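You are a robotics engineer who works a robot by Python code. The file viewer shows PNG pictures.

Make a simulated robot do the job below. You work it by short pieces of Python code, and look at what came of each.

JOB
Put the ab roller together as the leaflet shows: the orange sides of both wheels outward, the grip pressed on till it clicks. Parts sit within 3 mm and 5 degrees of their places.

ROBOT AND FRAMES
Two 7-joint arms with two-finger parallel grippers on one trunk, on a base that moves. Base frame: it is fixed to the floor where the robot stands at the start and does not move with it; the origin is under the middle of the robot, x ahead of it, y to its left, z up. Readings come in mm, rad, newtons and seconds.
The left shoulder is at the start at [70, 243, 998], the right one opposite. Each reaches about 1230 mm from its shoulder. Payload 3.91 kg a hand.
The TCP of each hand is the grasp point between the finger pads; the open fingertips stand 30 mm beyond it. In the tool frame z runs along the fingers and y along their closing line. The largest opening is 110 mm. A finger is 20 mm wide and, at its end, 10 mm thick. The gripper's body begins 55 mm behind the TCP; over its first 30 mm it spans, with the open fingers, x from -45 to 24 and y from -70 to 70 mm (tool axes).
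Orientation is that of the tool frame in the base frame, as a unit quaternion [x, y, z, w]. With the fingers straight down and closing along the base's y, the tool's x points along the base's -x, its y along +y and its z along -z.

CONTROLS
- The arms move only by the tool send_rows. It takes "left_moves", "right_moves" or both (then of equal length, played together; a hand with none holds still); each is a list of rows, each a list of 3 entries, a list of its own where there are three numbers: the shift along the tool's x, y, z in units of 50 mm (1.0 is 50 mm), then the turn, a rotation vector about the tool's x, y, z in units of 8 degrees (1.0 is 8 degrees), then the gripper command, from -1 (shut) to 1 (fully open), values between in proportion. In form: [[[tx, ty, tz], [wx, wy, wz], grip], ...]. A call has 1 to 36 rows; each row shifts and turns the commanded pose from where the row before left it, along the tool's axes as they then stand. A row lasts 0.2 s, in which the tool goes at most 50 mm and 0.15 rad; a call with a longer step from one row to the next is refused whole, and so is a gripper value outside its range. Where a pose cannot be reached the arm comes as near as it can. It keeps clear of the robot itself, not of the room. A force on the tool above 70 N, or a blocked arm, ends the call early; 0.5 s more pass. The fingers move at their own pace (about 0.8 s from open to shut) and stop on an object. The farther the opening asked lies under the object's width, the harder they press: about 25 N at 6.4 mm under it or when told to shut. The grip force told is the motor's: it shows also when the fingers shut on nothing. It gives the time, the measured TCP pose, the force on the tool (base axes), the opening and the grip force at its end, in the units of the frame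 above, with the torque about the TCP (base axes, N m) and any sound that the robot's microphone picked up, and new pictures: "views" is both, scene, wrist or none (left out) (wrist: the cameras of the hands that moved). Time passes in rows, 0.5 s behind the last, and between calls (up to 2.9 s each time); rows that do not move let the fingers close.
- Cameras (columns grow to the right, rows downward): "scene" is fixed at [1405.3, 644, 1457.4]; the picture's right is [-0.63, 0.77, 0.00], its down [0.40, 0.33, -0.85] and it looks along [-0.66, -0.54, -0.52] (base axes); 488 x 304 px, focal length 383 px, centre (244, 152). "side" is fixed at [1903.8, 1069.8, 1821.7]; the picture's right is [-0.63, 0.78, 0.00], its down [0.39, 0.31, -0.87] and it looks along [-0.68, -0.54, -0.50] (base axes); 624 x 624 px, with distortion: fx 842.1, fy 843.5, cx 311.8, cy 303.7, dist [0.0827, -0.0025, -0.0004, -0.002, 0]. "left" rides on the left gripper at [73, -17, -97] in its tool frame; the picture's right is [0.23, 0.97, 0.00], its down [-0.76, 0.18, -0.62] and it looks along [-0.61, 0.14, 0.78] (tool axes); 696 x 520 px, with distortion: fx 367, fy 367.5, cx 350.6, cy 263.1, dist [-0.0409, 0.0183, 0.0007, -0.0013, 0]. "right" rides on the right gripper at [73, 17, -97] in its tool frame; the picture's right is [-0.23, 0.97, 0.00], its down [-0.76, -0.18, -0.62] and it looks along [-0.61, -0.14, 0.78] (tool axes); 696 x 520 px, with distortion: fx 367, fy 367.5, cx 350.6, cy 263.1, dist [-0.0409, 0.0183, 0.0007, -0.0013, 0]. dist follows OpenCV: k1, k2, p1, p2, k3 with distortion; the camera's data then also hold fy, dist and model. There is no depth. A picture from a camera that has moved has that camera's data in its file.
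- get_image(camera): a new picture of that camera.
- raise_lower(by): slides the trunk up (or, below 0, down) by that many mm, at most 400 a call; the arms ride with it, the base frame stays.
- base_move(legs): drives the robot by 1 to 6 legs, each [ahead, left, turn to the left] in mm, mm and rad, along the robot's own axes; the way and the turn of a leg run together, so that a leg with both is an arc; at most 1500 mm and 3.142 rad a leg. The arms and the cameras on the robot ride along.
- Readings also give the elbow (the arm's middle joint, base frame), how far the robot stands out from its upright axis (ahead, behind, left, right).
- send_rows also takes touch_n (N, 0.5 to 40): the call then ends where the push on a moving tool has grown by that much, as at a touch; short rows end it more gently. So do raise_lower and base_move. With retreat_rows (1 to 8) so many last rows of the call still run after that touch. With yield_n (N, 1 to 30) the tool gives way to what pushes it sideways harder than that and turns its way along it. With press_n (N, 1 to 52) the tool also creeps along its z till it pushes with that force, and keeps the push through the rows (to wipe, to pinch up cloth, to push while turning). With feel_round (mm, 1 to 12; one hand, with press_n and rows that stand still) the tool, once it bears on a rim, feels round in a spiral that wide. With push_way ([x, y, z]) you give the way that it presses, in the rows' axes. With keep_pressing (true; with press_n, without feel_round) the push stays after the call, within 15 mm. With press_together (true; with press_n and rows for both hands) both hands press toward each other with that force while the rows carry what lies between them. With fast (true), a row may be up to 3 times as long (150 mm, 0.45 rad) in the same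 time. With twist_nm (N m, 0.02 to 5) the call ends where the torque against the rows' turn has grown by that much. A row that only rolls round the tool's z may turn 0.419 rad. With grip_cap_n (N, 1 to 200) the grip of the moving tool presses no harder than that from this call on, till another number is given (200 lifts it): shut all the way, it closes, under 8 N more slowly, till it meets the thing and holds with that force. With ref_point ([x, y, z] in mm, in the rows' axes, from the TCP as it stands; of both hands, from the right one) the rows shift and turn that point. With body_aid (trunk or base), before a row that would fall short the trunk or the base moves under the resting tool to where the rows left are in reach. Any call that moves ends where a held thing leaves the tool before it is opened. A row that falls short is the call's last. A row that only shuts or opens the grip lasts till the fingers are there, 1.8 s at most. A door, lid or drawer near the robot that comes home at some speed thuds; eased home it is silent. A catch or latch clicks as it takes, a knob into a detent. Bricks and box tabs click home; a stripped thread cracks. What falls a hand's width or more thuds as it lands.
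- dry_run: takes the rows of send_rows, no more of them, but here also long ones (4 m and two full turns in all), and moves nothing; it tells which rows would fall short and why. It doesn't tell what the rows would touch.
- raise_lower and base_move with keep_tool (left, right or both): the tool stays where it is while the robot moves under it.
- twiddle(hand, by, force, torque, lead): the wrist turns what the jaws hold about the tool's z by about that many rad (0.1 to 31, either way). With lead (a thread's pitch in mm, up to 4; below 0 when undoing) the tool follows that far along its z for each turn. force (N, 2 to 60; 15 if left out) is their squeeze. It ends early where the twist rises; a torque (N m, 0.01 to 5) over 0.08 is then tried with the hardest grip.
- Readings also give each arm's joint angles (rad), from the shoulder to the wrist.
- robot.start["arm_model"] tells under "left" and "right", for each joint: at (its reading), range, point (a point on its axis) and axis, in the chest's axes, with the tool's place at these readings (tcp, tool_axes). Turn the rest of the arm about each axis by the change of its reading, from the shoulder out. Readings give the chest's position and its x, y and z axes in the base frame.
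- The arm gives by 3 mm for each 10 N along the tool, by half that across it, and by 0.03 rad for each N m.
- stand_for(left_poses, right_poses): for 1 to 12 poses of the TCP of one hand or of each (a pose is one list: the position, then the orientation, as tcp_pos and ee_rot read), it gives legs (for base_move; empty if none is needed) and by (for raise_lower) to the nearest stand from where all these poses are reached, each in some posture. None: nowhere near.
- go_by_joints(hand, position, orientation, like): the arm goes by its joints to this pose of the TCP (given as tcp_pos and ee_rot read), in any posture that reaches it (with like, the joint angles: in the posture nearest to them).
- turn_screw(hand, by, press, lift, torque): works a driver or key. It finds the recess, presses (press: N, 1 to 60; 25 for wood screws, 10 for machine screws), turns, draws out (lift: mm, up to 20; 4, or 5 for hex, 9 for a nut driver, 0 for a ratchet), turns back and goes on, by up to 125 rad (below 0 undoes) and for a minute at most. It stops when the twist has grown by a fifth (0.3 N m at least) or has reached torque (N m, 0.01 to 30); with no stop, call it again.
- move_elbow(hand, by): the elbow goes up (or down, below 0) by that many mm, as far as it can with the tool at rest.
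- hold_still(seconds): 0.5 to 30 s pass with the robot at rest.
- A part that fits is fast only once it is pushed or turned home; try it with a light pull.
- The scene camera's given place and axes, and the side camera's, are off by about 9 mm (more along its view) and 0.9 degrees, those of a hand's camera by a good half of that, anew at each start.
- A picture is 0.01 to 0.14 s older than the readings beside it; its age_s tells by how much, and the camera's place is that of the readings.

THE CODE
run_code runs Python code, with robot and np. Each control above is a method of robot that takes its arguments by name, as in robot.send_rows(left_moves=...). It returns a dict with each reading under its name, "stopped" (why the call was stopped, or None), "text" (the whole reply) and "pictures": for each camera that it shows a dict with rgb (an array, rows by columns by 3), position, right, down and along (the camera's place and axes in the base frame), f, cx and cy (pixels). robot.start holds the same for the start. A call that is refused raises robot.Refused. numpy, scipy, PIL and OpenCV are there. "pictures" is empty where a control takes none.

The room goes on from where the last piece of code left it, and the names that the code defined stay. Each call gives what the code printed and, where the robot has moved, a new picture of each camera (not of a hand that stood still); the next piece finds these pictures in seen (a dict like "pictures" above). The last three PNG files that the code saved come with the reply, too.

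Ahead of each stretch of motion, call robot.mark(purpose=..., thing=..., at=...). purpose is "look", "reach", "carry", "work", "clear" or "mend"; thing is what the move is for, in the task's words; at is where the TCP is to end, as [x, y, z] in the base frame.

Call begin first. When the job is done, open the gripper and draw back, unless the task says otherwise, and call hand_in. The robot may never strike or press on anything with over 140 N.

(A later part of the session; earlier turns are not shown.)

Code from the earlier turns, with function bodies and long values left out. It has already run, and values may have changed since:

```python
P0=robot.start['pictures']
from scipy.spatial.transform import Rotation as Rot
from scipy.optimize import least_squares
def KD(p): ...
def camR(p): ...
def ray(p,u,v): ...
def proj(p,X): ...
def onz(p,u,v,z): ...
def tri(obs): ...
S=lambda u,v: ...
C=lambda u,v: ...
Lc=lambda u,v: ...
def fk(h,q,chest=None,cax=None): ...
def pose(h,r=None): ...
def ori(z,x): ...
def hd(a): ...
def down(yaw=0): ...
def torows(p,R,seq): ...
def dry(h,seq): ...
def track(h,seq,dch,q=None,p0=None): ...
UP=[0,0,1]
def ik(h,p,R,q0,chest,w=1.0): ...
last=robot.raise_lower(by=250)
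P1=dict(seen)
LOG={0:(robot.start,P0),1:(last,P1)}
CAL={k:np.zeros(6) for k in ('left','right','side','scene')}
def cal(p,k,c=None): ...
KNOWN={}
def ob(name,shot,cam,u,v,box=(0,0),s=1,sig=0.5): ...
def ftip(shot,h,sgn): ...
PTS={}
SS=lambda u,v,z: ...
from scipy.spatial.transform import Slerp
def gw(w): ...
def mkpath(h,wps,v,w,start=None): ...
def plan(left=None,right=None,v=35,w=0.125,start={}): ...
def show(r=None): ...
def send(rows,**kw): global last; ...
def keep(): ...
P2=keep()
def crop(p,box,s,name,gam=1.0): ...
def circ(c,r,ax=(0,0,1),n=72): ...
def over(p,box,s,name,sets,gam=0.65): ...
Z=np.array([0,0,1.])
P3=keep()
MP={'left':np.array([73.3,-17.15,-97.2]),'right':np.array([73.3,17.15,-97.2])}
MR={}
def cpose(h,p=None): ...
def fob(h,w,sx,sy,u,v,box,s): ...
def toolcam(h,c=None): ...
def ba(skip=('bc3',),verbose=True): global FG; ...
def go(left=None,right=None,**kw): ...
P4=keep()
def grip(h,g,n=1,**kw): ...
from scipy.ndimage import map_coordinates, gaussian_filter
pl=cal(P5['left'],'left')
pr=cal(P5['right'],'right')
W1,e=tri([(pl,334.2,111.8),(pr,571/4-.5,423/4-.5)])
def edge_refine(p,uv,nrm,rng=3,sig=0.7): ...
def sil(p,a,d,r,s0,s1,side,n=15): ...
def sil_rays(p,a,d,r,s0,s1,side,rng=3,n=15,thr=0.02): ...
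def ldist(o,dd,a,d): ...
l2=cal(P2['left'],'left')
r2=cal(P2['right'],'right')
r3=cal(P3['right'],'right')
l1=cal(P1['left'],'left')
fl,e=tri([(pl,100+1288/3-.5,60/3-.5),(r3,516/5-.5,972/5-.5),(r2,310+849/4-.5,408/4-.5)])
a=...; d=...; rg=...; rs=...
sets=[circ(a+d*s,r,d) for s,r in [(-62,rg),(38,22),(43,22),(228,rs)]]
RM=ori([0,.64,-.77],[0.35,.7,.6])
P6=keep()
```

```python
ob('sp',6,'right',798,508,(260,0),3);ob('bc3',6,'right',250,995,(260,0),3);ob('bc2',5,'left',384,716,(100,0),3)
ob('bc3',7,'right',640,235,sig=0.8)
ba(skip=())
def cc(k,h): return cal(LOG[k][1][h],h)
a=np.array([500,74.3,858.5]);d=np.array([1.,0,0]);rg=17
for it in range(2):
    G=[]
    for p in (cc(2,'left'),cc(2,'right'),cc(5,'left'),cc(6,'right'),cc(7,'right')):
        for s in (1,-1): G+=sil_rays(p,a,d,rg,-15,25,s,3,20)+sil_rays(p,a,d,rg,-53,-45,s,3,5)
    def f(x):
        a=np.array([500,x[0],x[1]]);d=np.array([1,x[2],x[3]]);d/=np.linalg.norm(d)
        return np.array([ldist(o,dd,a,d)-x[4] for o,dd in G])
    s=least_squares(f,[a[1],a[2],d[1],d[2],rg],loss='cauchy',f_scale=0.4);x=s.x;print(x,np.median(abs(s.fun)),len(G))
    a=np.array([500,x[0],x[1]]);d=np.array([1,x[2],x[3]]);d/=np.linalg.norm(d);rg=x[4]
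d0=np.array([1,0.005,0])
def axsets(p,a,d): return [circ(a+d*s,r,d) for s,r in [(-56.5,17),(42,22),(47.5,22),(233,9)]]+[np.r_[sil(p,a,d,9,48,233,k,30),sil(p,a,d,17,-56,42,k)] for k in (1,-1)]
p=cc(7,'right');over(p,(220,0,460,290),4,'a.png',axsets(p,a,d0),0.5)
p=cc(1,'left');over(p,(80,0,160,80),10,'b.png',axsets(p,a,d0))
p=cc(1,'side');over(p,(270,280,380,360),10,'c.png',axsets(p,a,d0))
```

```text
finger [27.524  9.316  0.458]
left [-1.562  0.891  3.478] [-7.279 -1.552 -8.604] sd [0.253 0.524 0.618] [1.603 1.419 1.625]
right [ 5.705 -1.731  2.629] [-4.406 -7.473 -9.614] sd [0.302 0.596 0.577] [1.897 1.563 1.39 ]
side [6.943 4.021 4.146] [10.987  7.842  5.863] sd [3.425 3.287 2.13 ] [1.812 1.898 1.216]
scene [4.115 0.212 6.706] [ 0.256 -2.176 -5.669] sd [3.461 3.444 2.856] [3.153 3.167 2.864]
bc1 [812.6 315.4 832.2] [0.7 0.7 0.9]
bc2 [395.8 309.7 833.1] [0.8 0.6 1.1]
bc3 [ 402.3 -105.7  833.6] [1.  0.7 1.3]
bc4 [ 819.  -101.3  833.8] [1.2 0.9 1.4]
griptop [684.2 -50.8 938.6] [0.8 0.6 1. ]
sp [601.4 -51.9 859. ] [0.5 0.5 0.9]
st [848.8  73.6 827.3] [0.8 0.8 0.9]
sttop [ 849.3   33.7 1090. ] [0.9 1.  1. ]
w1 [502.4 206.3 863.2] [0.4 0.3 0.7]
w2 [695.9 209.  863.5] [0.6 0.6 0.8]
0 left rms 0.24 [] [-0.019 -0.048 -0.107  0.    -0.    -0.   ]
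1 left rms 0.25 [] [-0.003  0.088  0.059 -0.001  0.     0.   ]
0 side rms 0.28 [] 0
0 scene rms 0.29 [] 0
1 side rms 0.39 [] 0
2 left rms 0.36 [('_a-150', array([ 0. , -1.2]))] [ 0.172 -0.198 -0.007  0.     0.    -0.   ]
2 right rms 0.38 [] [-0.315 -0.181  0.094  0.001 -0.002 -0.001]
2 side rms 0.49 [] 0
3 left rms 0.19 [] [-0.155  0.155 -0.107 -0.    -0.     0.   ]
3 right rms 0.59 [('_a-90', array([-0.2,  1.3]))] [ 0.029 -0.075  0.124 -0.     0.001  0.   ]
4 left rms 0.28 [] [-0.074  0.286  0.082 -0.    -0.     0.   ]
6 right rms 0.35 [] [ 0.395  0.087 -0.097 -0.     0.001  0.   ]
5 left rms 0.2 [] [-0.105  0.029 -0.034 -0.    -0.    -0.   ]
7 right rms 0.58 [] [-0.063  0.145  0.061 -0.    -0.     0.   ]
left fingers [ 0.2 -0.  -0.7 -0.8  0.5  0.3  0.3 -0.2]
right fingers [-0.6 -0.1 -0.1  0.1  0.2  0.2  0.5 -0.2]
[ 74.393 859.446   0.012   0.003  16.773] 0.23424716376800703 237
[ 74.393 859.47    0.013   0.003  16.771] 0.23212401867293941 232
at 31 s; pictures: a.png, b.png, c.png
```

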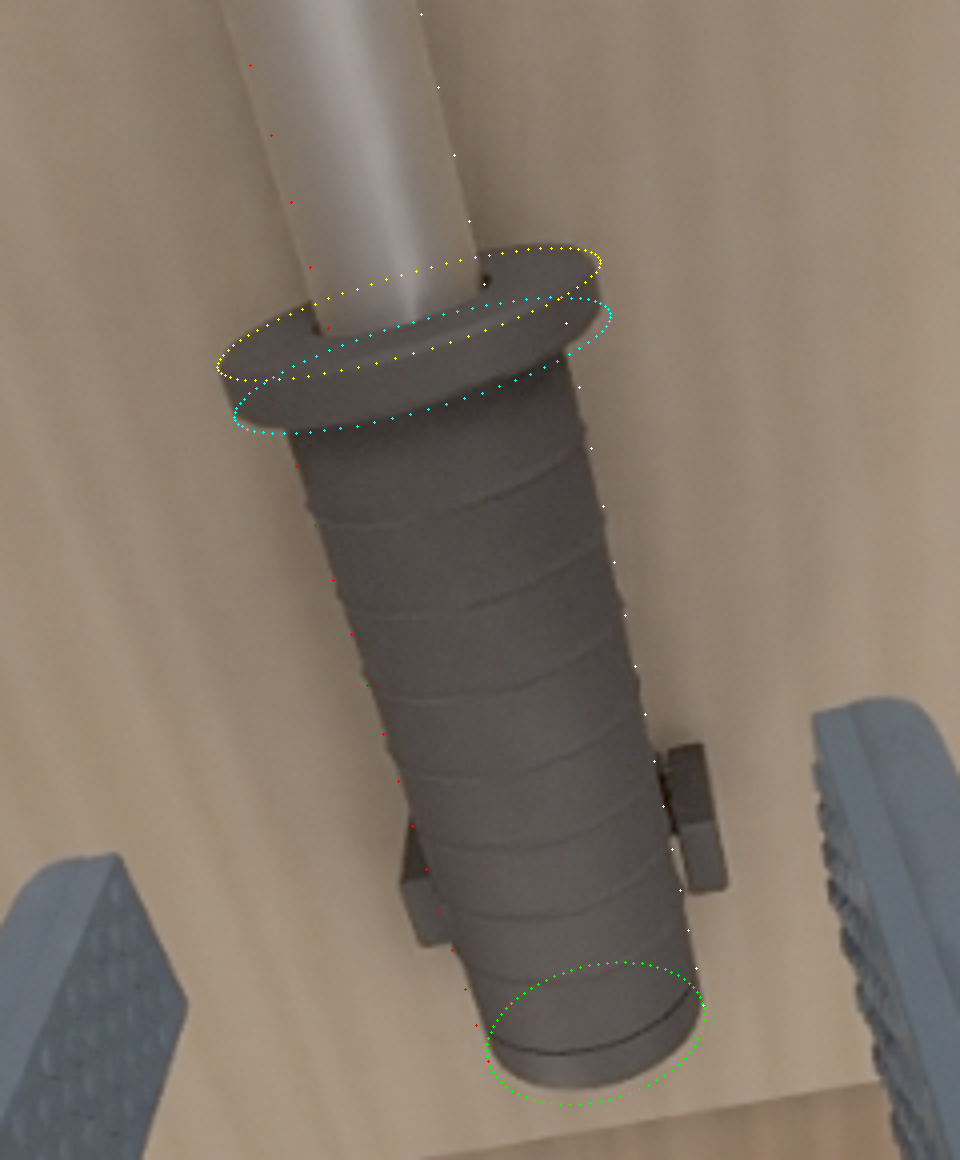

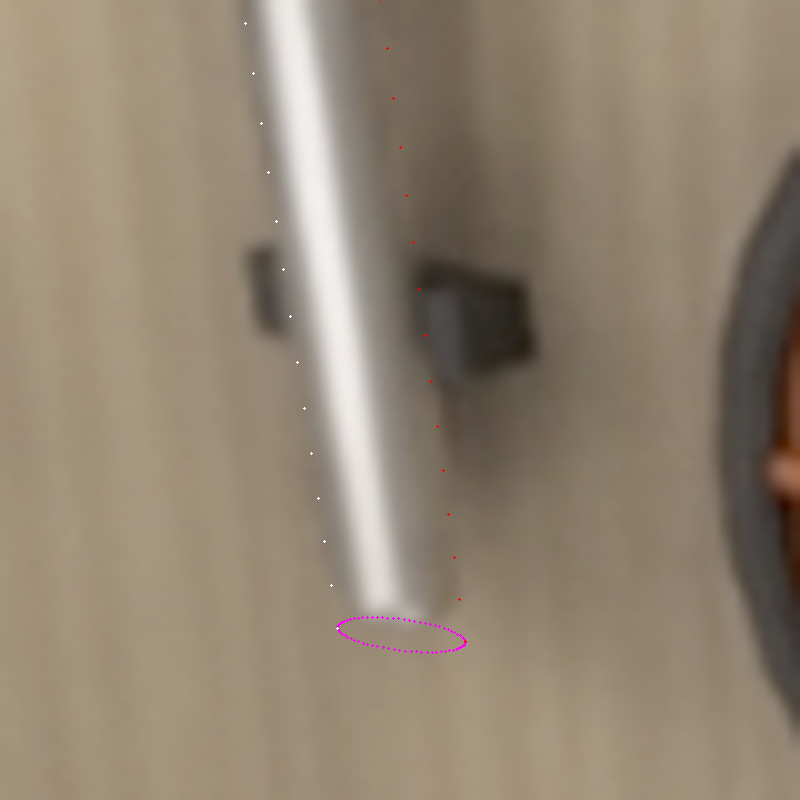

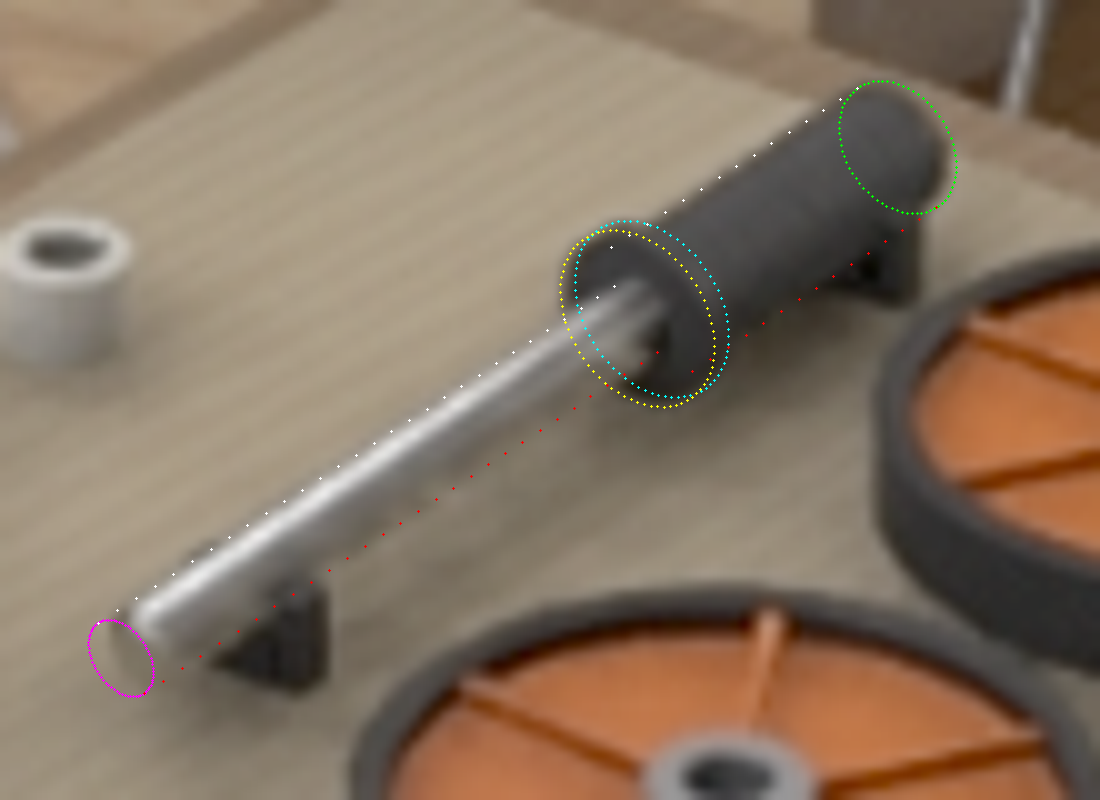

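```python
robot.mark(purpose='reach',thing='first wheel by its rim (left) and axle (right)',at=[507,384,848])
grip('left',gw(56))
LH=ori(hd(-90),hd(0))
def mix(A,B,t): return Slerp([0,1],Rot.concatenate([A,B]))(t)
A=down(151)
go(left=[([507.4,302,915],A,None,2),([507,385,935],mix(A,LH,.5)),([507,435,880],mix(A,LH,.92)),([507.4,425,848.5],LH,None,2)],
   right=[([507.5,74.5,900],down(180.6)),([507.5,74.5,868.5],down(180.6))])
P8=keep()
```

```text
t 31.4 stopped None chest [-7.4, 3.5, 1247.9]
left [507.8 300.9 886. ] [ 0.967 -0.253  0.002  0.   ] [-0.4  0.2  0.2] [0.02 0.04 0.02] 55.4 0.0 [ 1.686  1.15  -2.128  2.332 -1.857  1.216  0.709] [ 321.4  719.9 1255.8]
right [508.8  74.4 943.6] [ 1.     0.     0.001 -0.001] [-0.1 -0.2  0.1] [ 0.   -0.01  0.02] 65.9 0.0 [ 1.382  0.412 -1.639  2.159 -1.789  1.545  1.756] [ 571.  -423.9 1151.2]
   left_mean force [-0.41, -0.15, -0.71]
   right_mean force [-0.06, -0.1, 0.11]
   left joints allow a turn about the tool's z of [3.665, -2.269]
rows 20
t 36.5 stopped None chest [-9.0, 4.8, 1248.1]
left [507.7 427.3 849.3] [ 0.708  0.    -0.002  0.706] [0.2 0.  0.5] [-0.04  0.01  0.  ] 55.4 0.0 [ 1.351  1.384 -2.157  1.803  0.106  1.183 -0.827] [ 191.2  766.  1198.7]
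right [506.2  75.7 869.8] [1.    0.005 0.001 0.   ] [ 0.2  0.5 -0.7] [0.02 0.01 0.01] 65.9 0.0 [ 1.302  0.408 -1.709  2.115 -1.906  1.491  1.728] [ 562.6 -423.7 1105.5]
   left joints allow a turn about the tool's z of [2.269, -3.84]
   right joints allow a turn about the tool's z of [1.396, -4.887]
  true left [506.869 426.134 848.147] err [-0.531  1.134 -0.353] [ 0.81   3.751 -2.013]
  true right [505.061  74.895 870.724] err [-2.439  0.395  2.224] [-1.588 -2.044 -2.291]
shot 8
at 37 s; pictures: scene, right, left, side
```

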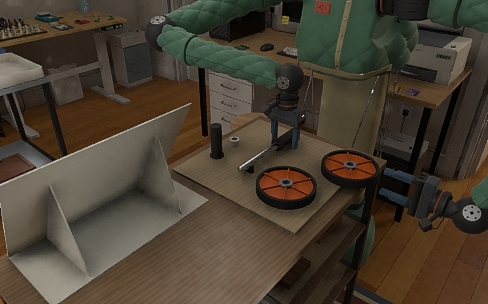

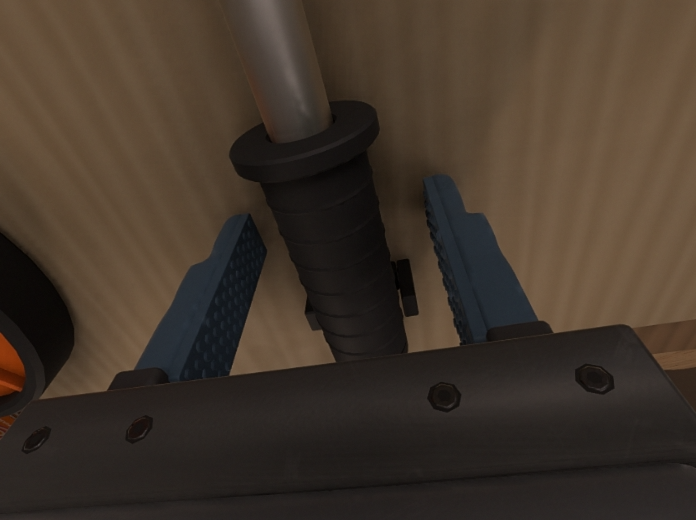

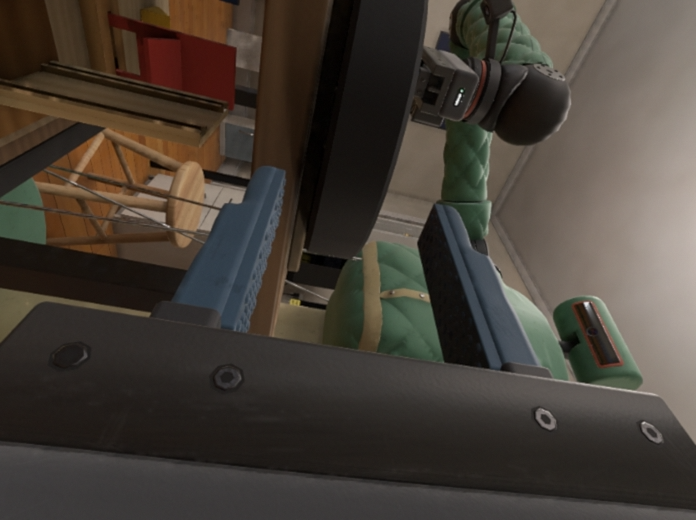

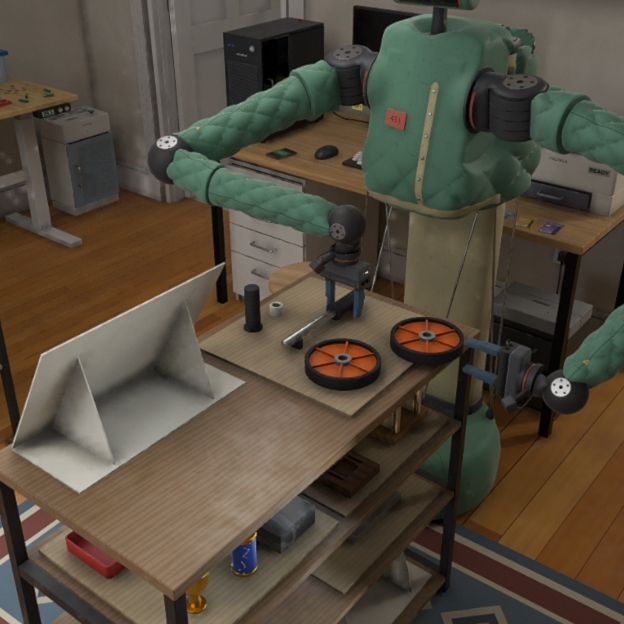

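```python
def fit_circle(p,c,r,n=Z,rng=4,ang=None,its=3,thr=0.02,fix_r=False):
    c=np.array(c,float);n=np.array(n,float)
    for it in range(its):
        X=circ(c,r,n,90);uv=proj(p,X);t=np.roll(uv,-1,0)-np.roll(uv,1,0);t/=np.linalg.norm(t,axis=1)[:,None];nr=np.c_[-t[:,1],t[:,0]]
        H,W=p['rgb'].shape[:2];m=(uv[:,0]>4)&(uv[:,0]<W-5)&(uv[:,1]>4)&(uv[:,1]<H-5)
        if ang is not None: m&=ang(uv)
        e,s=edge_refine(p,uv[m],nr[m],rng if it==0 else 2.5);Y=[]
        for x in e[s>thr]:
            o,d=ray(p,*x);Y.append(o+d*((c-o)@n)/(d@n))
        Y=np.array(Y);e1=X[0]-c;e1/=np.linalg.norm(e1);e2=np.cross(n,e1)
        s=least_squares(lambda x:np.linalg.norm(Y-c-x[0]*e1-x[1]*e2,axis=1)-(r if fix_r else x[2]),[0,0,r],loss='cauchy',f_scale=0.3)
        c=c+s.x[0]*e1+s.x[1]*e2;r=s.x[2]
    return c,round(r,2),round(np.median(abs(s.fun)),2),len(Y)
for k,c0 in ((3,PTS['w1']),(4,PTS['w1']),(7,[507.5,299.2,863.5])):
    print(k,fit_circle(cc(k,'left'),c0-Z*1,18),fit_circle(cc(k,'left'),c0-Z*1,9.5))
W1=fit_circle(cc(7,'left'),[507.5,299.2,862.5],9.5)[0];W1[2]=863.3
def wsets(c,n=Z): return [circ(c-dz*np.array(n),r,n,120) for dz,r in [(4,80),(26,80),(0,18),(30,18),(2,70)]]
over(cc(8,'left'),(220,0,480,300),4,'a.png',wsets(W1)+[[[x,351,827] for x in range(370,700,5)]],0.55)
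over(cc(8,'right'),(0,200,150,430),4,'b.png',wsets(W1),0.5)
over(cc(8,'side'),(380,305,480,375),10,'c.png',wsets(W1))
```

```text
3 (array([501.749, 206.296, 862.175]), np.float64(17.98), np.float64(0.08), 90) (array([501.562, 206.367, 862.175]), np.float64(9.64), np.float64(0.05), 90)
4 (array([501.808, 206.436, 862.175]), np.float64(17.94), np.float64(0.08), 90) (array([501.676, 206.469, 862.175]), np.float64(9.65), np.float64(0.04), 90)
7 (array([507.733, 299.061, 862.5  ]), np.float64(18.02), np.float64(0.1), 90) (array([507.548, 299.007, 862.5  ]), np.float64(9.77), np.float64(0.04), 90)
at 37 s; pictures: a.png, b.png, c.png
```

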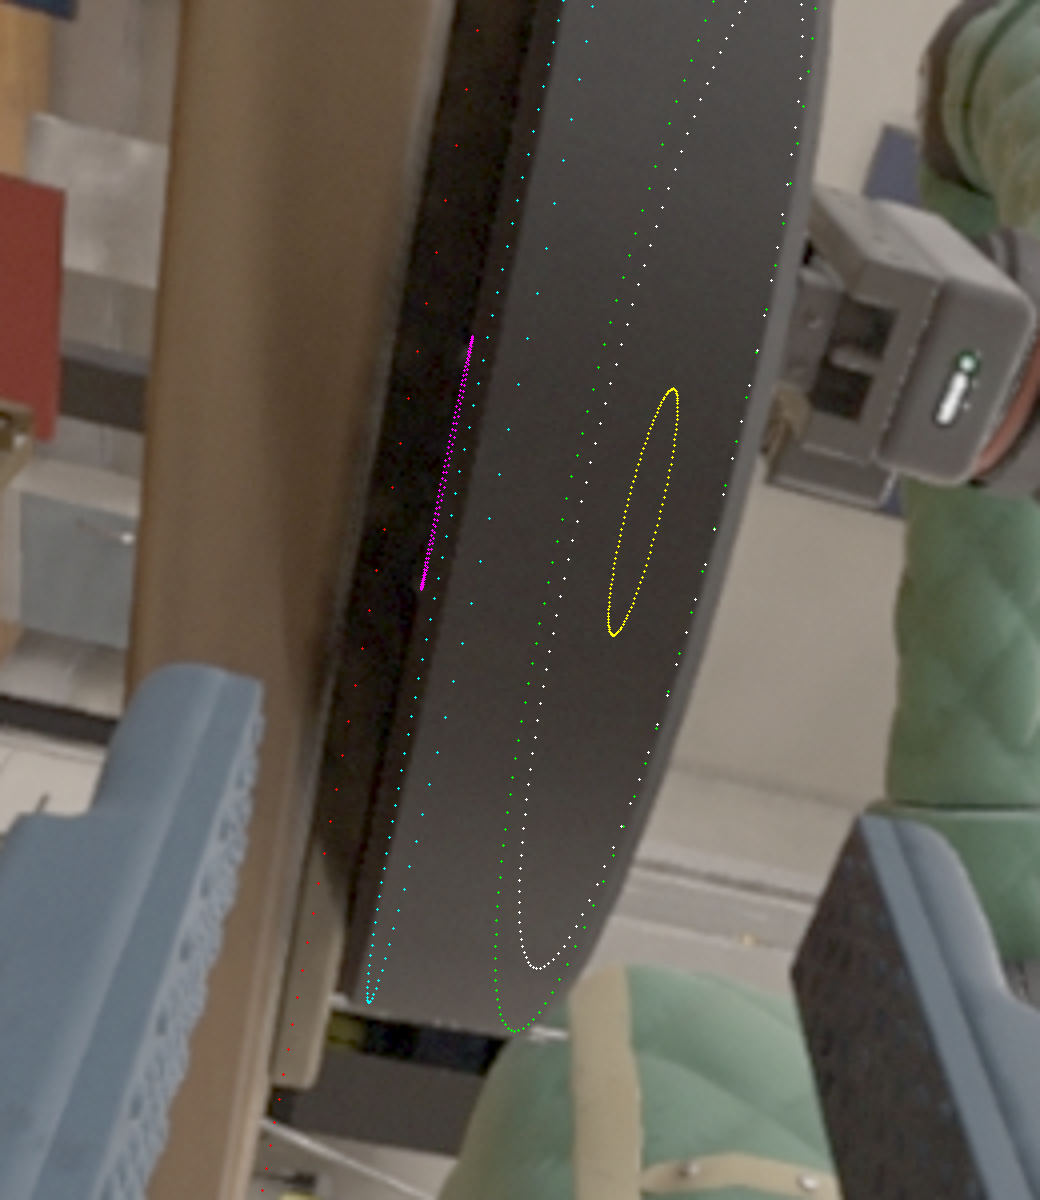

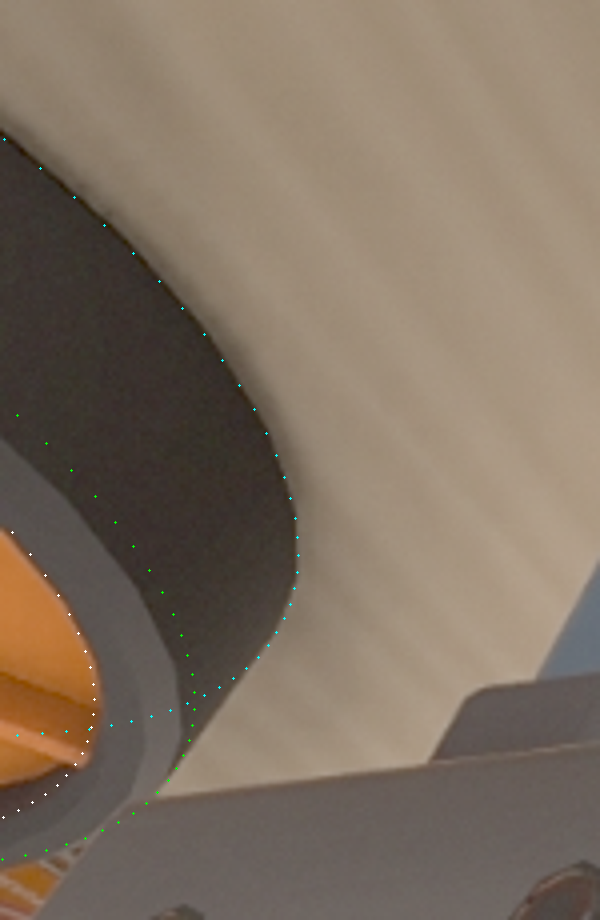

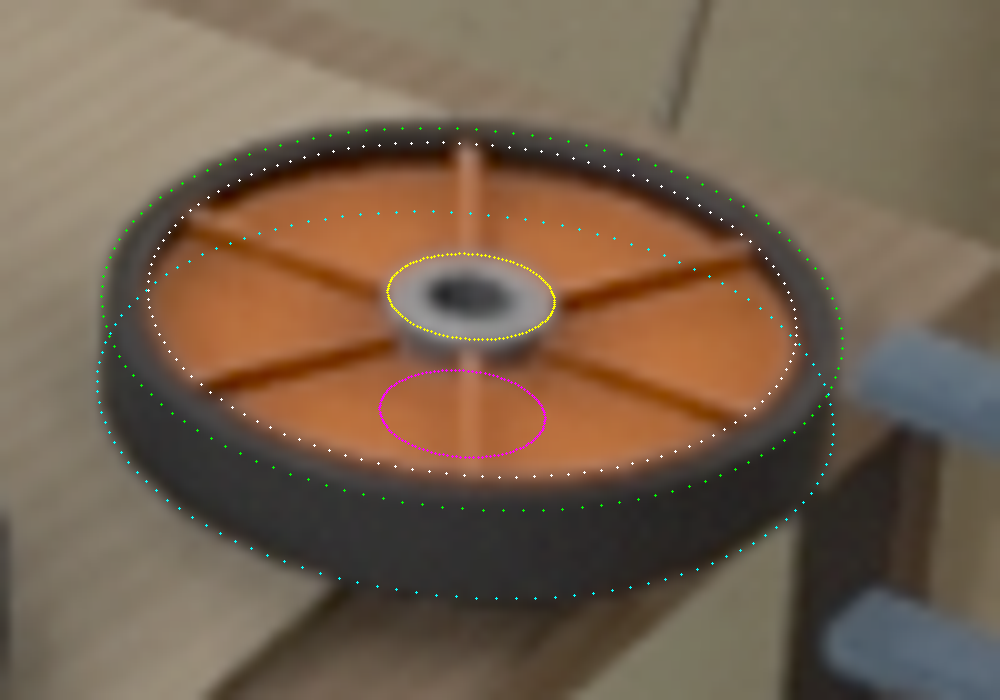

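```python
r=go(left=[([507.6,384,848.4],LH,gw(44))],right=[([507,74.5,868.5],down(180.6),gw(50))],v=12,touch_n=4)
if r and not r['stopped']:
    send({'left_moves':[[[0,0,0],[0,0,0],-1]],'right_moves':[[[0,0,0],[0,0,0],-1]]})
P9=keep()
print(cpose('left')[0],cpose('right')[0])
over(cc(9,'left'),(220,0,480,340),3,'a.png',wsets(W1),0.55)
```

```text
rows 6
t 39.0 stopped None chest [-9.0, 4.8, 1248.2]
left [508.  386.  849.3] [0.706 0.001 0.001 0.708] [-0.5  2.   0.9] [0.02 0.01 0.01] 43.5 0.1 [ 1.325  1.358 -2.135  1.859  0.127  1.103 -0.85 ] [ 205.2  763.9 1193.3]
right [509.7  75.1 867.1] [ 1.     0.005  0.    -0.001] [ 0.4  0.6 -0.5] [-0.01  0.02  0.  ] 51.5 0.0 [ 1.299  0.414 -1.709  2.112 -1.908  1.485  1.721] [ 559.  -424.5 1105. ]
   left joints allow a turn about the tool's z of [2.269, -4.014]
   right joints allow a turn about the tool's z of [1.571, -4.887]
  true left [507.979 384.823 847.436] err [ 0.379  0.823 -0.964] [-1.918 -0.002  2.87 ]
  true right [507.858  74.064 868.43 ] err [ 0.858 -0.436 -0.07 ] [ 1.174 -1.217 -0.925]
t 40.1 stopped None chest [-8.7, 4.6, 1248.1]
left [508.2 385.5 849.2] [0.707 0.    0.001 0.707] [ 0.3  0.7 -0.2] [ 0.05  0.   -0.02] 30.0 24.8 [ 1.325  1.358 -2.133  1.859  0.126  1.101 -0.85 ] [ 205.2  763.9 1193.3]
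right [509.6  75.1 866.7] [1.    0.006 0.002 0.   ] [0.7 0.5 0.2] [0.05 0.12 0.04] 33.7 25.0 [ 1.299  0.412 -1.71   2.114 -1.911  1.487  1.721] [ 559.  -424.5 1105. ]
   left_mean force [-0.1, 0.48, -0.17]
   right_mean force [0.07, 0.48, -0.02]
   left joints allow a turn about the tool's z of [2.269, -4.014]
   right joints allow a turn about the tool's z of [1.571, -4.887]
shot 9
[507.538 383.363 848.863] [506.582  72.215 867.394]
at 40 s; pictures: scene, right, left, side, a.png
```

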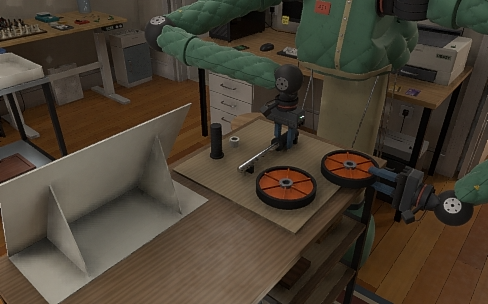

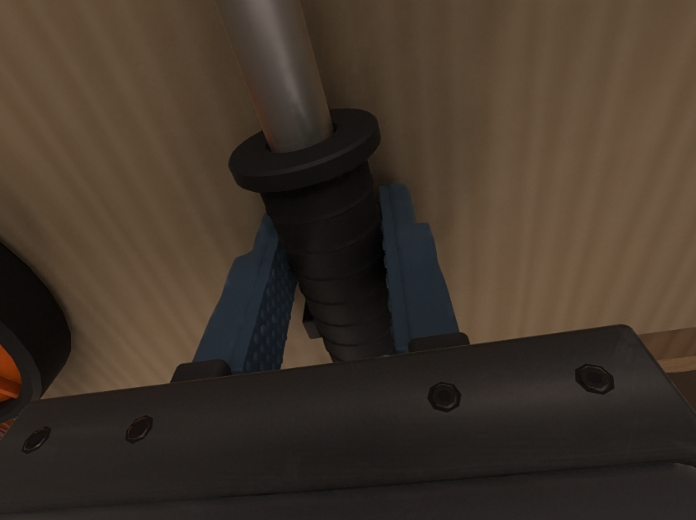

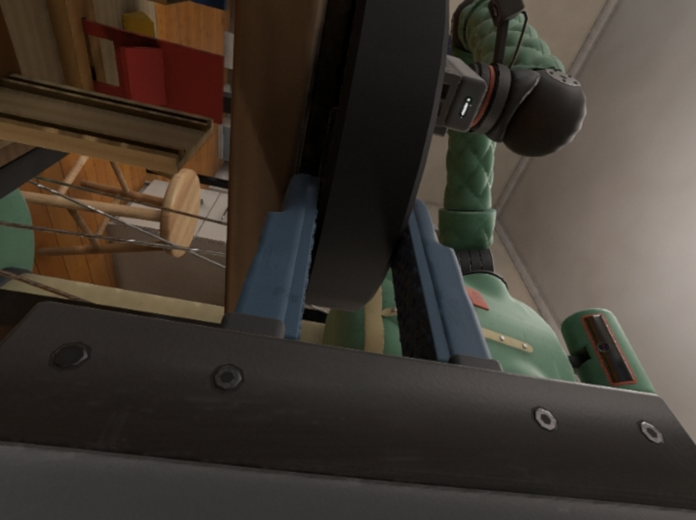

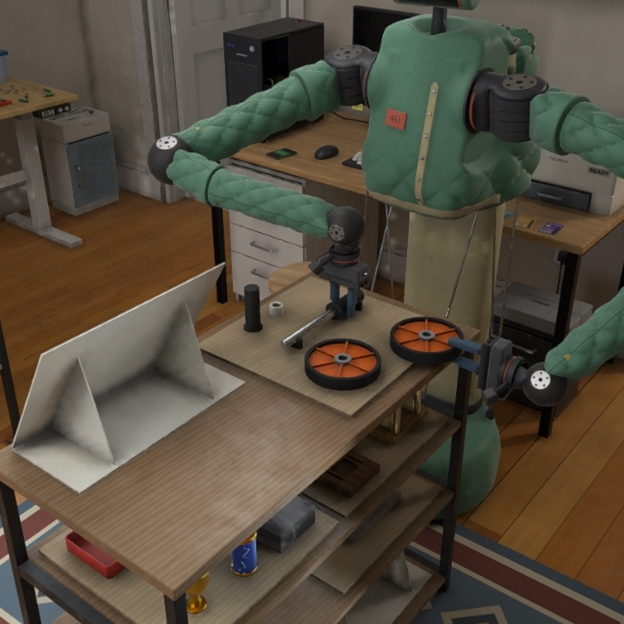

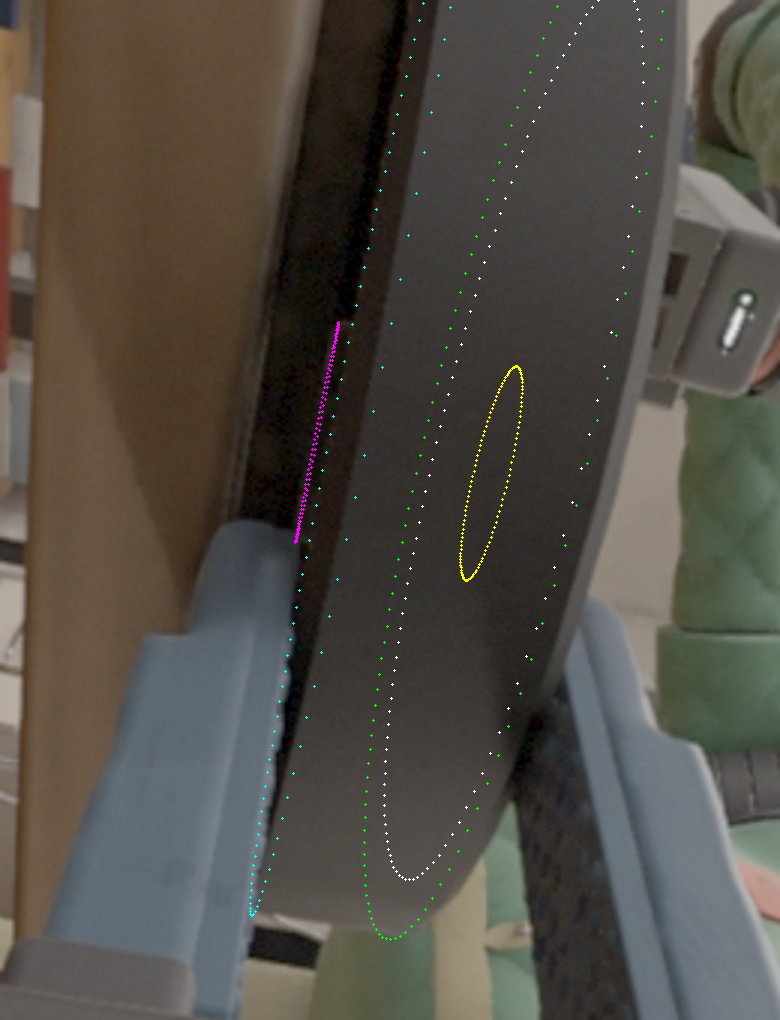

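```python
RAW={k:dict(LOG[k][1]) for k in LOG}
def tcpcam(p,h,r):
    q=dict(p);a,R=pose(h,r);q['position']=a+R.apply(MP[h]);q['right'],q['down'],q['along']=(R.as_matrix()@MR[h]).T;return q
for h in ('left','right'):
    for k in LOG:
        a,Ra=cpose(h,RAW[k][h]);b,Rb=pose(h,LOG[k][0]);print(k,h,b-a,(Rb*Ra.inv()).as_rotvec()*1000)
CAL0={k:v.copy() for k,v in CAL.items()};PTS0=dict(PTS)
for k in LOG:
    for h in ('left','right'): LOG[k][1][h]=tcpcam(RAW[k][h],h,LOG[k][0])
ba(skip=())
```

```text
0 left [-0.49   1.586  2.032] [-1.419 -2.296  1.086]
1 left [0.611 0.968 1.012] [-1.411 -0.024 -0.533]
2 left [0.13  1.738 0.341] [ 1.507 -1.055 -1.257]
3 left [-0.423  2.162  1.182] [-0.327 -1.73   0.708]
4 left [-1.054  1.683  1.168] [-1.979 -1.298 -1.783]
5 left [0.749 0.821 0.83 ] [2.698 1.245 4.162]
6 left [0.166 0.758 0.15 ] [-0.552  2.302  0.756]
7 left [0.651 1.663 1.187] [-0.279  1.982 -1.207]
8 left [0.831 1.166 1.153] [ 2.016 -0.924 -0.82 ]
9 left [0.662 2.137 0.337] [-0.862 -0.011 -0.255]
0 right [ 0.51   0.628 -1.024] [-1.771 -4.199  1.483]
1 right [-0.383 -0.72  -0.168] [-2.248 -3.485  0.095]
2 right [-1.197  0.469 -1.202] [-3.072  1.761 -0.532]
3 right [ 0.636  1.493 -1.324] [ 0.831  0.191 -0.007]
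4 right [ 0.524  1.505 -1.409] [1.237 0.515 0.056]
5 right [ 2.314 -0.181 -1.755] [-1.039  0.855 -1.95 ]
6 right [ 1.537  0.242 -0.175] [ 1.57  -1.594 -1.579]
7 right [0.484 0.376 0.317] [ 1.502 -1.655 -1.023]
8 right [ 1.139  0.805 -0.924] [1.597 0.044 1.821]
9 right [ 3.018  2.885 -0.694] [ 0.112 -1.216  0.746]
finger [28.959  9.43   0.734]
left [-1.817 -0.199  3.738] [-8.492  0.147 -6.006] sd [0.253 0.514 0.598] [1.616 1.432 1.631]
right [ 5.66  -3.013  2.271] [-8.961 -7.791 -6.156] sd [0.277 0.589 0.543] [1.946 1.354 1.318]
side [5.087 6.79  4.237] [11.89   9.112  5.24 ] sd [3.389 3.387 2.124] [1.865 1.879 1.213]
scene [3.369 1.612 5.305] [ 0.52  -0.996 -6.637] sd [3.447 3.482 2.842] [3.194 3.154 2.863]
bc1 [813.7 316.8 831.7] [0.7 0.7 1. ]
bc2 [396.  311.  832.8] [0.9 0.6 1.1]
bc3 [ 402.7 -104.8  833.7] [1.  0.7 1.3]
bc4 [ 819.3 -100.8  832.4] [1.2 0.9 1.4]
griptop [683.9 -50.1 937.3] [0.8 0.6 1. ]
sp [601.6 -50.7 857.4] [0.5 0.4 0.9]
st [849.5  74.5 826.6] [0.8 0.8 0.9]
sttop [ 849.7   34.  1088.9] [0.9 0.9 1. ]
w1 [502.5 207.6 863.2] [0.4 0.3 0.7]
w2 [696.3 210.2 862.8] [0.6 0.6 0.8]
0 left rms 0.19 [] [-0.022 -0.091 -0.07   0.    -0.     0.   ]
1 left rms 0.25 [] [-0.042  0.131  0.054 -0.001 -0.    -0.   ]
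0 side rms 0.3 [] 0
0 scene rms 0.31 [] 0
1 side rms 0.38 [] 0
2 left rms 0.42 [('_a-150', array([-0. , -1.4]))] [ 0.275 -0.111 -0.015  0.     0.001 -0.   ]
2 right rms 0.39 [] [ 0.003  0.142 -0.036 -0.     0.    -0.   ]
2 side rms 0.49 [] 0
3 left rms 0.2 [] [ 0.174 -0.087 -0.092  0.     0.     0.   ]
3 right rms 0.52 [] [ 0.135  0.04  -0.057  0.     0.     0.   ]
4 left rms 0.15 [] [-0.108 -0.199  0.039  0.    -0.     0.   ]
6 right rms 0.37 [] [-0.237  0.096  0.161 -0.    -0.001 -0.   ]
5 left rms 0.46 [] [-0.222  0.01  -0.07  -0.    -0.001 -0.   ]
7 right rms 0.57 [] [-0.112  0.111  0.096 -0.    -0.     0.   ]
left fingers [ 0.3  0.1 -0.7 -0.5 -0.   0.6  0.1  0.4]
right fingers [-0.3 -0.1  0.4  0.1  0.2 -0.2  0.2 -0.6]
at 40 s; pictures: none, as the robot has not moved
```

```python
_cpose=cpose
BIAS={h:np.mean([pose(h,LOG[k][0])[0]-_cpose(h,RAW[k][h])[0] for k in LOG],0) for h in ('left','right')}
def fpose(h,p,r):
    a,Ra=_cpose(h,p);b,Rb=pose(h,r);return 0.35*(a+BIAS[h])+0.65*b,mix(Rb,Ra,0.45)
def fcam(p,h,r):
    q=dict(p);a,R=fpose(h,p,r);q['position']=a+R.apply(MP[h]);q['right'],q['down'],q['along']=(R.as_matrix()@MR[h]).T;return q
def cpose(h,p=None):
    return _cpose(h,p) if p else fpose(h,robot.get_image(camera=h)['pictures'][h],last)
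def keep(navg=4):
    k=max(LOG)+1;P={}
    for c in ('left','right','side','scene'):
        ps=[robot.get_image(camera=c)['pictures'][c] for i in range(navg)];P[c]=dict(ps[-1]);P[c]['rgb']=np.mean([p['rgb'] for p in ps],0)
    RAW[k]=dict(P)
    for h in ('left','right'): P[h]=fcam(P[h],h,last)
    LOG[k]=(last,P);print('shot',k);return k
for k in LOG:
    for h in ('left','right'):
        LOG[k][1][h]=fcam(RAW[k][h],h,LOG[k][0]);a,Ra=_cpose(h,LOG[k][1][h])
        for sgn in (1,-1): KNOWN[f'f{k}{h}{sgn}']=a+Ra.apply([0,sgn*(LOG[k][0][h+'_gripper_width']/2+5),30])
ba(skip=())
def tc(k,h):
    p=toolcam(h);p['rgb']=LOG[k][1][h]['rgb'];return p
robot.mark(purpose='carry',thing='axle (right) and first wheel (left)',at=[478,-68,895])
pl_,Rl=cpose('left');pr_,Rr=cpose('right')
go(left=[(pl_+[0,-5,35],Rl)],right=[(pr_+[0,0,35],Rr)],v=10,hold=3)
k=keep()
```

```text
finger [28.683  9.386  0.619]
left [-1.81   0.043  3.977] [-7.797  0.082 -7.015] sd [0.219 0.439 0.578] [1.143 1.192 1.611]
right [ 5.595 -2.607  2.575] [-6.681 -7.23  -7.287] sd [0.273 0.551 0.533] [1.828 1.332 1.301]
side [7.937 4.784 2.492] [10.687  7.772  4.106] sd [3.486 3.257 2.105] [1.802 1.934 1.195]
scene [4.437 1.398 5.373] [ 0.147 -1.758 -7.191] sd [3.478 3.452 2.822] [3.174 3.184 2.823]
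bc1 [813.2 317.1 831.6] [0.7 0.6 0.9]
bc2 [395.8 311.1 832.7] [0.8 0.6 1.1]
bc3 [ 403.1 -104.6  833.5] [1.  0.7 1.3]
bc4 [ 819.4 -100.3  832.3] [1.1 0.9 1.3]
griptop [684.2 -49.8 937.3] [0.8 0.6 1. ]
sp [601.9 -50.6 857.6] [0.4 0.4 0.9]
st [849.4  75.  826.4] [0.8 0.7 0.9]
sttop [ 849.7   34.6 1089. ] [0.9 0.9 1. ]
w1 [502.5 207.7 863. ] [0.4 0.3 0.7]
w2 [696.2 210.5 862.8] [0.5 0.5 0.8]
0 left rms 0.2 [] [ 0.004 -0.082 -0.069  0.    -0.     0.   ]
1 left rms 0.25 [] [-0.033  0.11   0.054 -0.001  0.    -0.   ]
0 side rms 0.24 [] 0
0 scene rms 0.31 [] 0
1 side rms 0.39 [] 0
2 left rms 0.41 [('_a-150', array([-0. , -1.4]))] [ 0.186 -0.131  0.003  0.     0.001 -0.   ]
2 right rms 0.39 [] [-0.072  0.057 -0.007 -0.    -0.    -0.   ]
2 side rms 0.42 [] 0
3 left rms 0.19 [] [ 0.065 -0.035 -0.104  0.     0.     0.   ]
3 right rms 0.5 [] [ 0.08  -0.029 -0.035  0.     0.     0.   ]
4 left rms 0.17 [] [-0.081 -0.068  0.055  0.    -0.     0.   ]
6 right rms 0.2 [] [-0.058  0.065  0.085 -0.    -0.    -0.   ]
5 left rms 0.38 [] [-0.187  0.041 -0.059 -0.    -0.001 -0.   ]
7 right rms 0.65 [] [-0.119  0.135  0.104 -0.    -0.     0.   ]
left fingers [ 0.3  0.1 -0.7 -0.5  0.2  0.5  0.1  0.2]
right fingers [-0.3 -0.1  0.3  0.1  0.2 -0.   0.3 -0.5]
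rows 9
t 42.4 stopped None chest [-8.7, 4.6, 1248.3]
left [507.9 380.4 883.5] [0.706 0.001 0.001 0.709] [ 1.1  0.  -0.6] [0.15 0.03 0.01] 30.0 25.1 [ 1.36   1.398 -2.107  1.911  0.103  1.082 -0.782] [ 187.8  770.8 1202.7]
right [508.6  74.4 902.7] [1.    0.005 0.    0.   ] [ 0.2  0.1 -2. ] [-0.01  0.11  0.  ] 33.7 24.5 [ 1.339  0.414 -1.679  2.136 -1.854  1.513  1.733] [ 567.1 -428.2 1124.1]
   left_mean force [0.15, 0.12, -1.95]
   right_mean force [0.0, 0.19, -2.29]
   left joints allow a turn about the tool's z of [2.269, -3.84]
   right joints allow a turn about the tool's z of [1.396, -4.712]
  true left [507.952 380.38  884.252] err [-0.081  0.114 -0.159] [-5.507  1.138  0.833]
  true right [508.358  74.429 902.599] err [-0.486  0.076  0.949] [ 1.035  2.904 -1.662]
shot 10
at 42 s; pictures: scene, right, left, side
```

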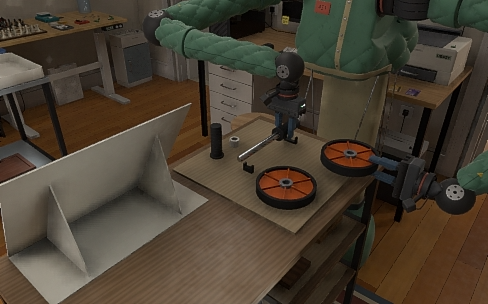

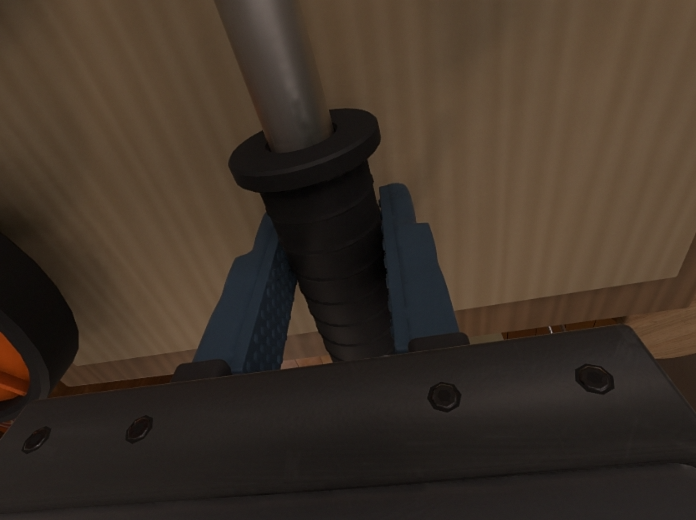

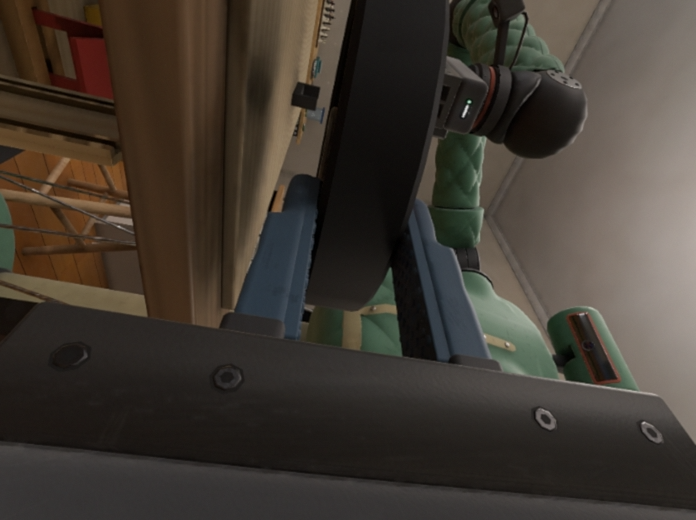

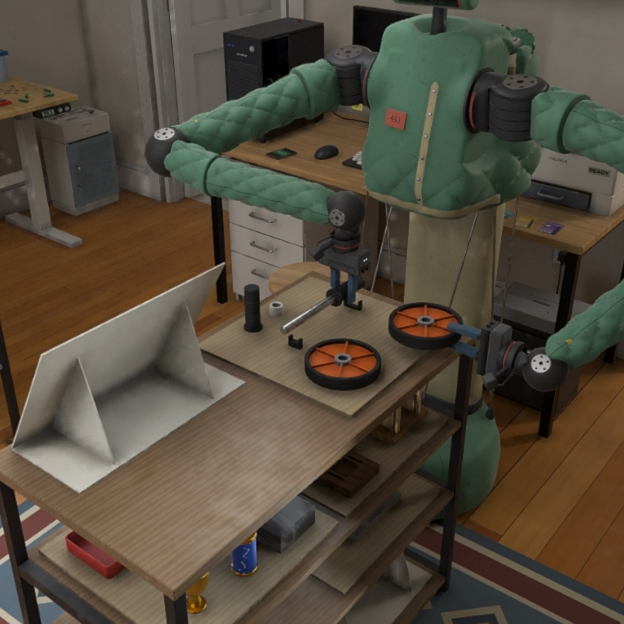

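```python
RU=ori(hd(90),UP)
LF=ori(hd(-100),hd(170))
def lroll(a,yaw=-90): return ori(hd(yaw),hd(yaw+90)*np.cos(np.radians(a))+Z*np.sin(np.radians(a)))
go(left=[([508,345,940],lroll(35,-92)),([508,300,960],lroll(95,-96)),([512,255,1010],lroll(155,-99)),([512,200,1090],LF)],
   right=[([503,55,935],mix(down(180.6),RU,.15)),([485,-35,940],mix(down(180.6),RU,.65)),([478,-70,908],RU)],w=0.115)
k=keep()
```

```text
rows 31
t 49.7 stopped None chest [-9.4, 1.1, 1246.4]
left [ 511.8  200.5 1089.5] [-0.06  -0.704  0.705  0.061] [-0.3  0.  -2.9] [ 0.13 -0.02  0.  ] 30.0 25.0 [ 0.419  1.169 -0.609  2.224 -0.459  0.915 -3.011] [ 188.4  731.5 1050.3]
right [475.9 -71.5 906.6] [-0.499 -0.5   -0.499  0.502] [-0.1  0.9 -2.6] [-0.01  0.02 -0.01] 33.7 24.4 [ 1.272  1.018 -2.037  2.197 -2.625 -0.499  0.412] [ 363.  -685.5 1139. ]
   left joints allow a turn about the tool's z of [0.873, -6.283]
   right joints allow a turn about the tool's z of [2.967, -3.491]
  true left [ 511.534  200.005 1089.617] err [-0.466  0.005 -0.383] [-1.018  1.086  2.422]
  true right [476.438 -71.363 906.883] err [-1.562 -1.363 -1.117] [1.705 1.438 3.669]
shot 11
at 50 s; pictures: scene, right, left, side
```

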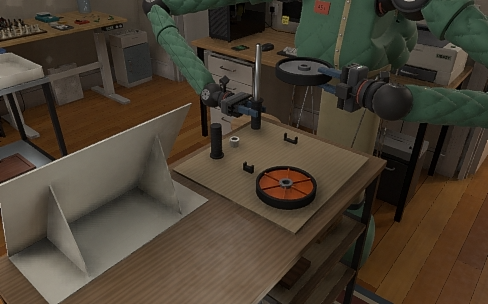

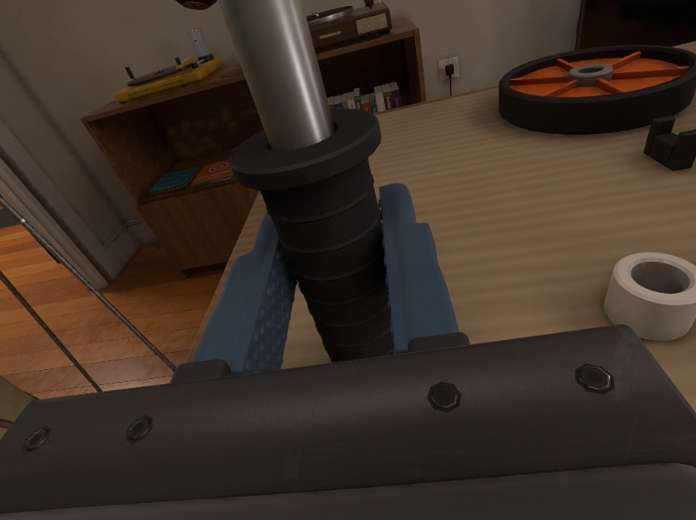

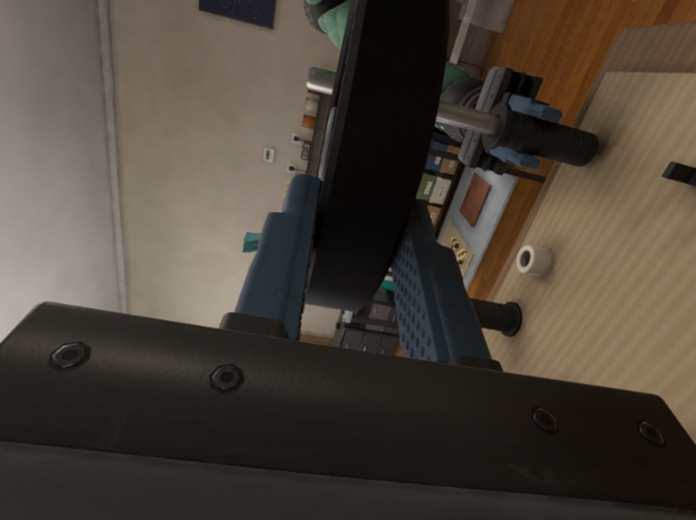

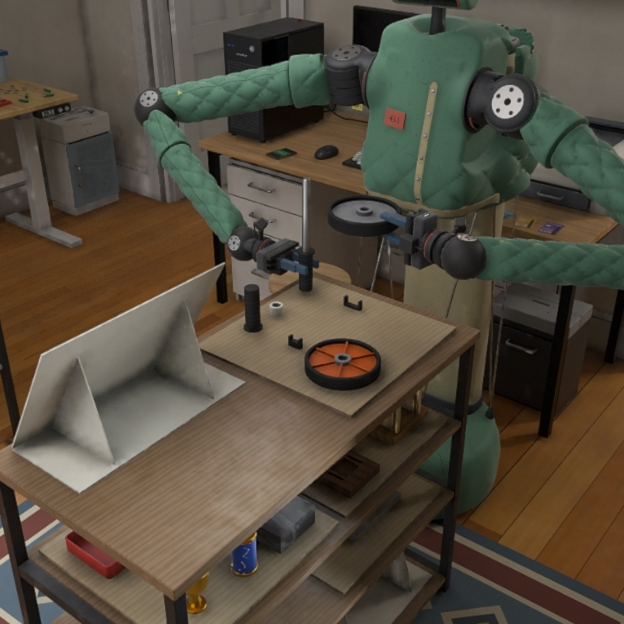

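```python
pr_,Rr=cpose('right');pl_,Rl=cpose('left')
a=pr_+Rr.apply([0,0,7.7]);d=Rr.apply([1,0,0]);print(a,d)
def axsets(p,a,d): return [circ(a+d*s,r,d) for s,r in [(-63.5,17),(34,22),(39,22),(220,9)]]+[np.r_[sil(p,a,d,9,42,220,k,30),sil(p,a,d,17,-63,34,k)] for k in (1,-1)]
p=cc(11,'right');over(p,(200,0,440,370),3,'a.png',axsets(p,a,d),0.5)
wc=pl_+Rl.apply([0,0,85.2]);wn=Rl.apply([0,-1,0])
def wsets(c,n=Z): return [circ(c+dz*np.array(n),r,n,120) for dz,r in [(13,80),(-13,80),(16,18),(-15,78),(15,70)]]
p=cc(11,'left');over(p,(290,0,620,320),4,'b.png',axsets(p,a,d)+wsets(wc,wn),0.5)
p=cc(11,'side');over(p,(275,165,425,305),8,'c.png',axsets(p,a,d)+wsets(wc,wn))
```

```text
[476.409 -63.663 906.896] [ 0.001 -0.002  1.   ]
at 50 s; pictures: a.png, b.png, c.png
```

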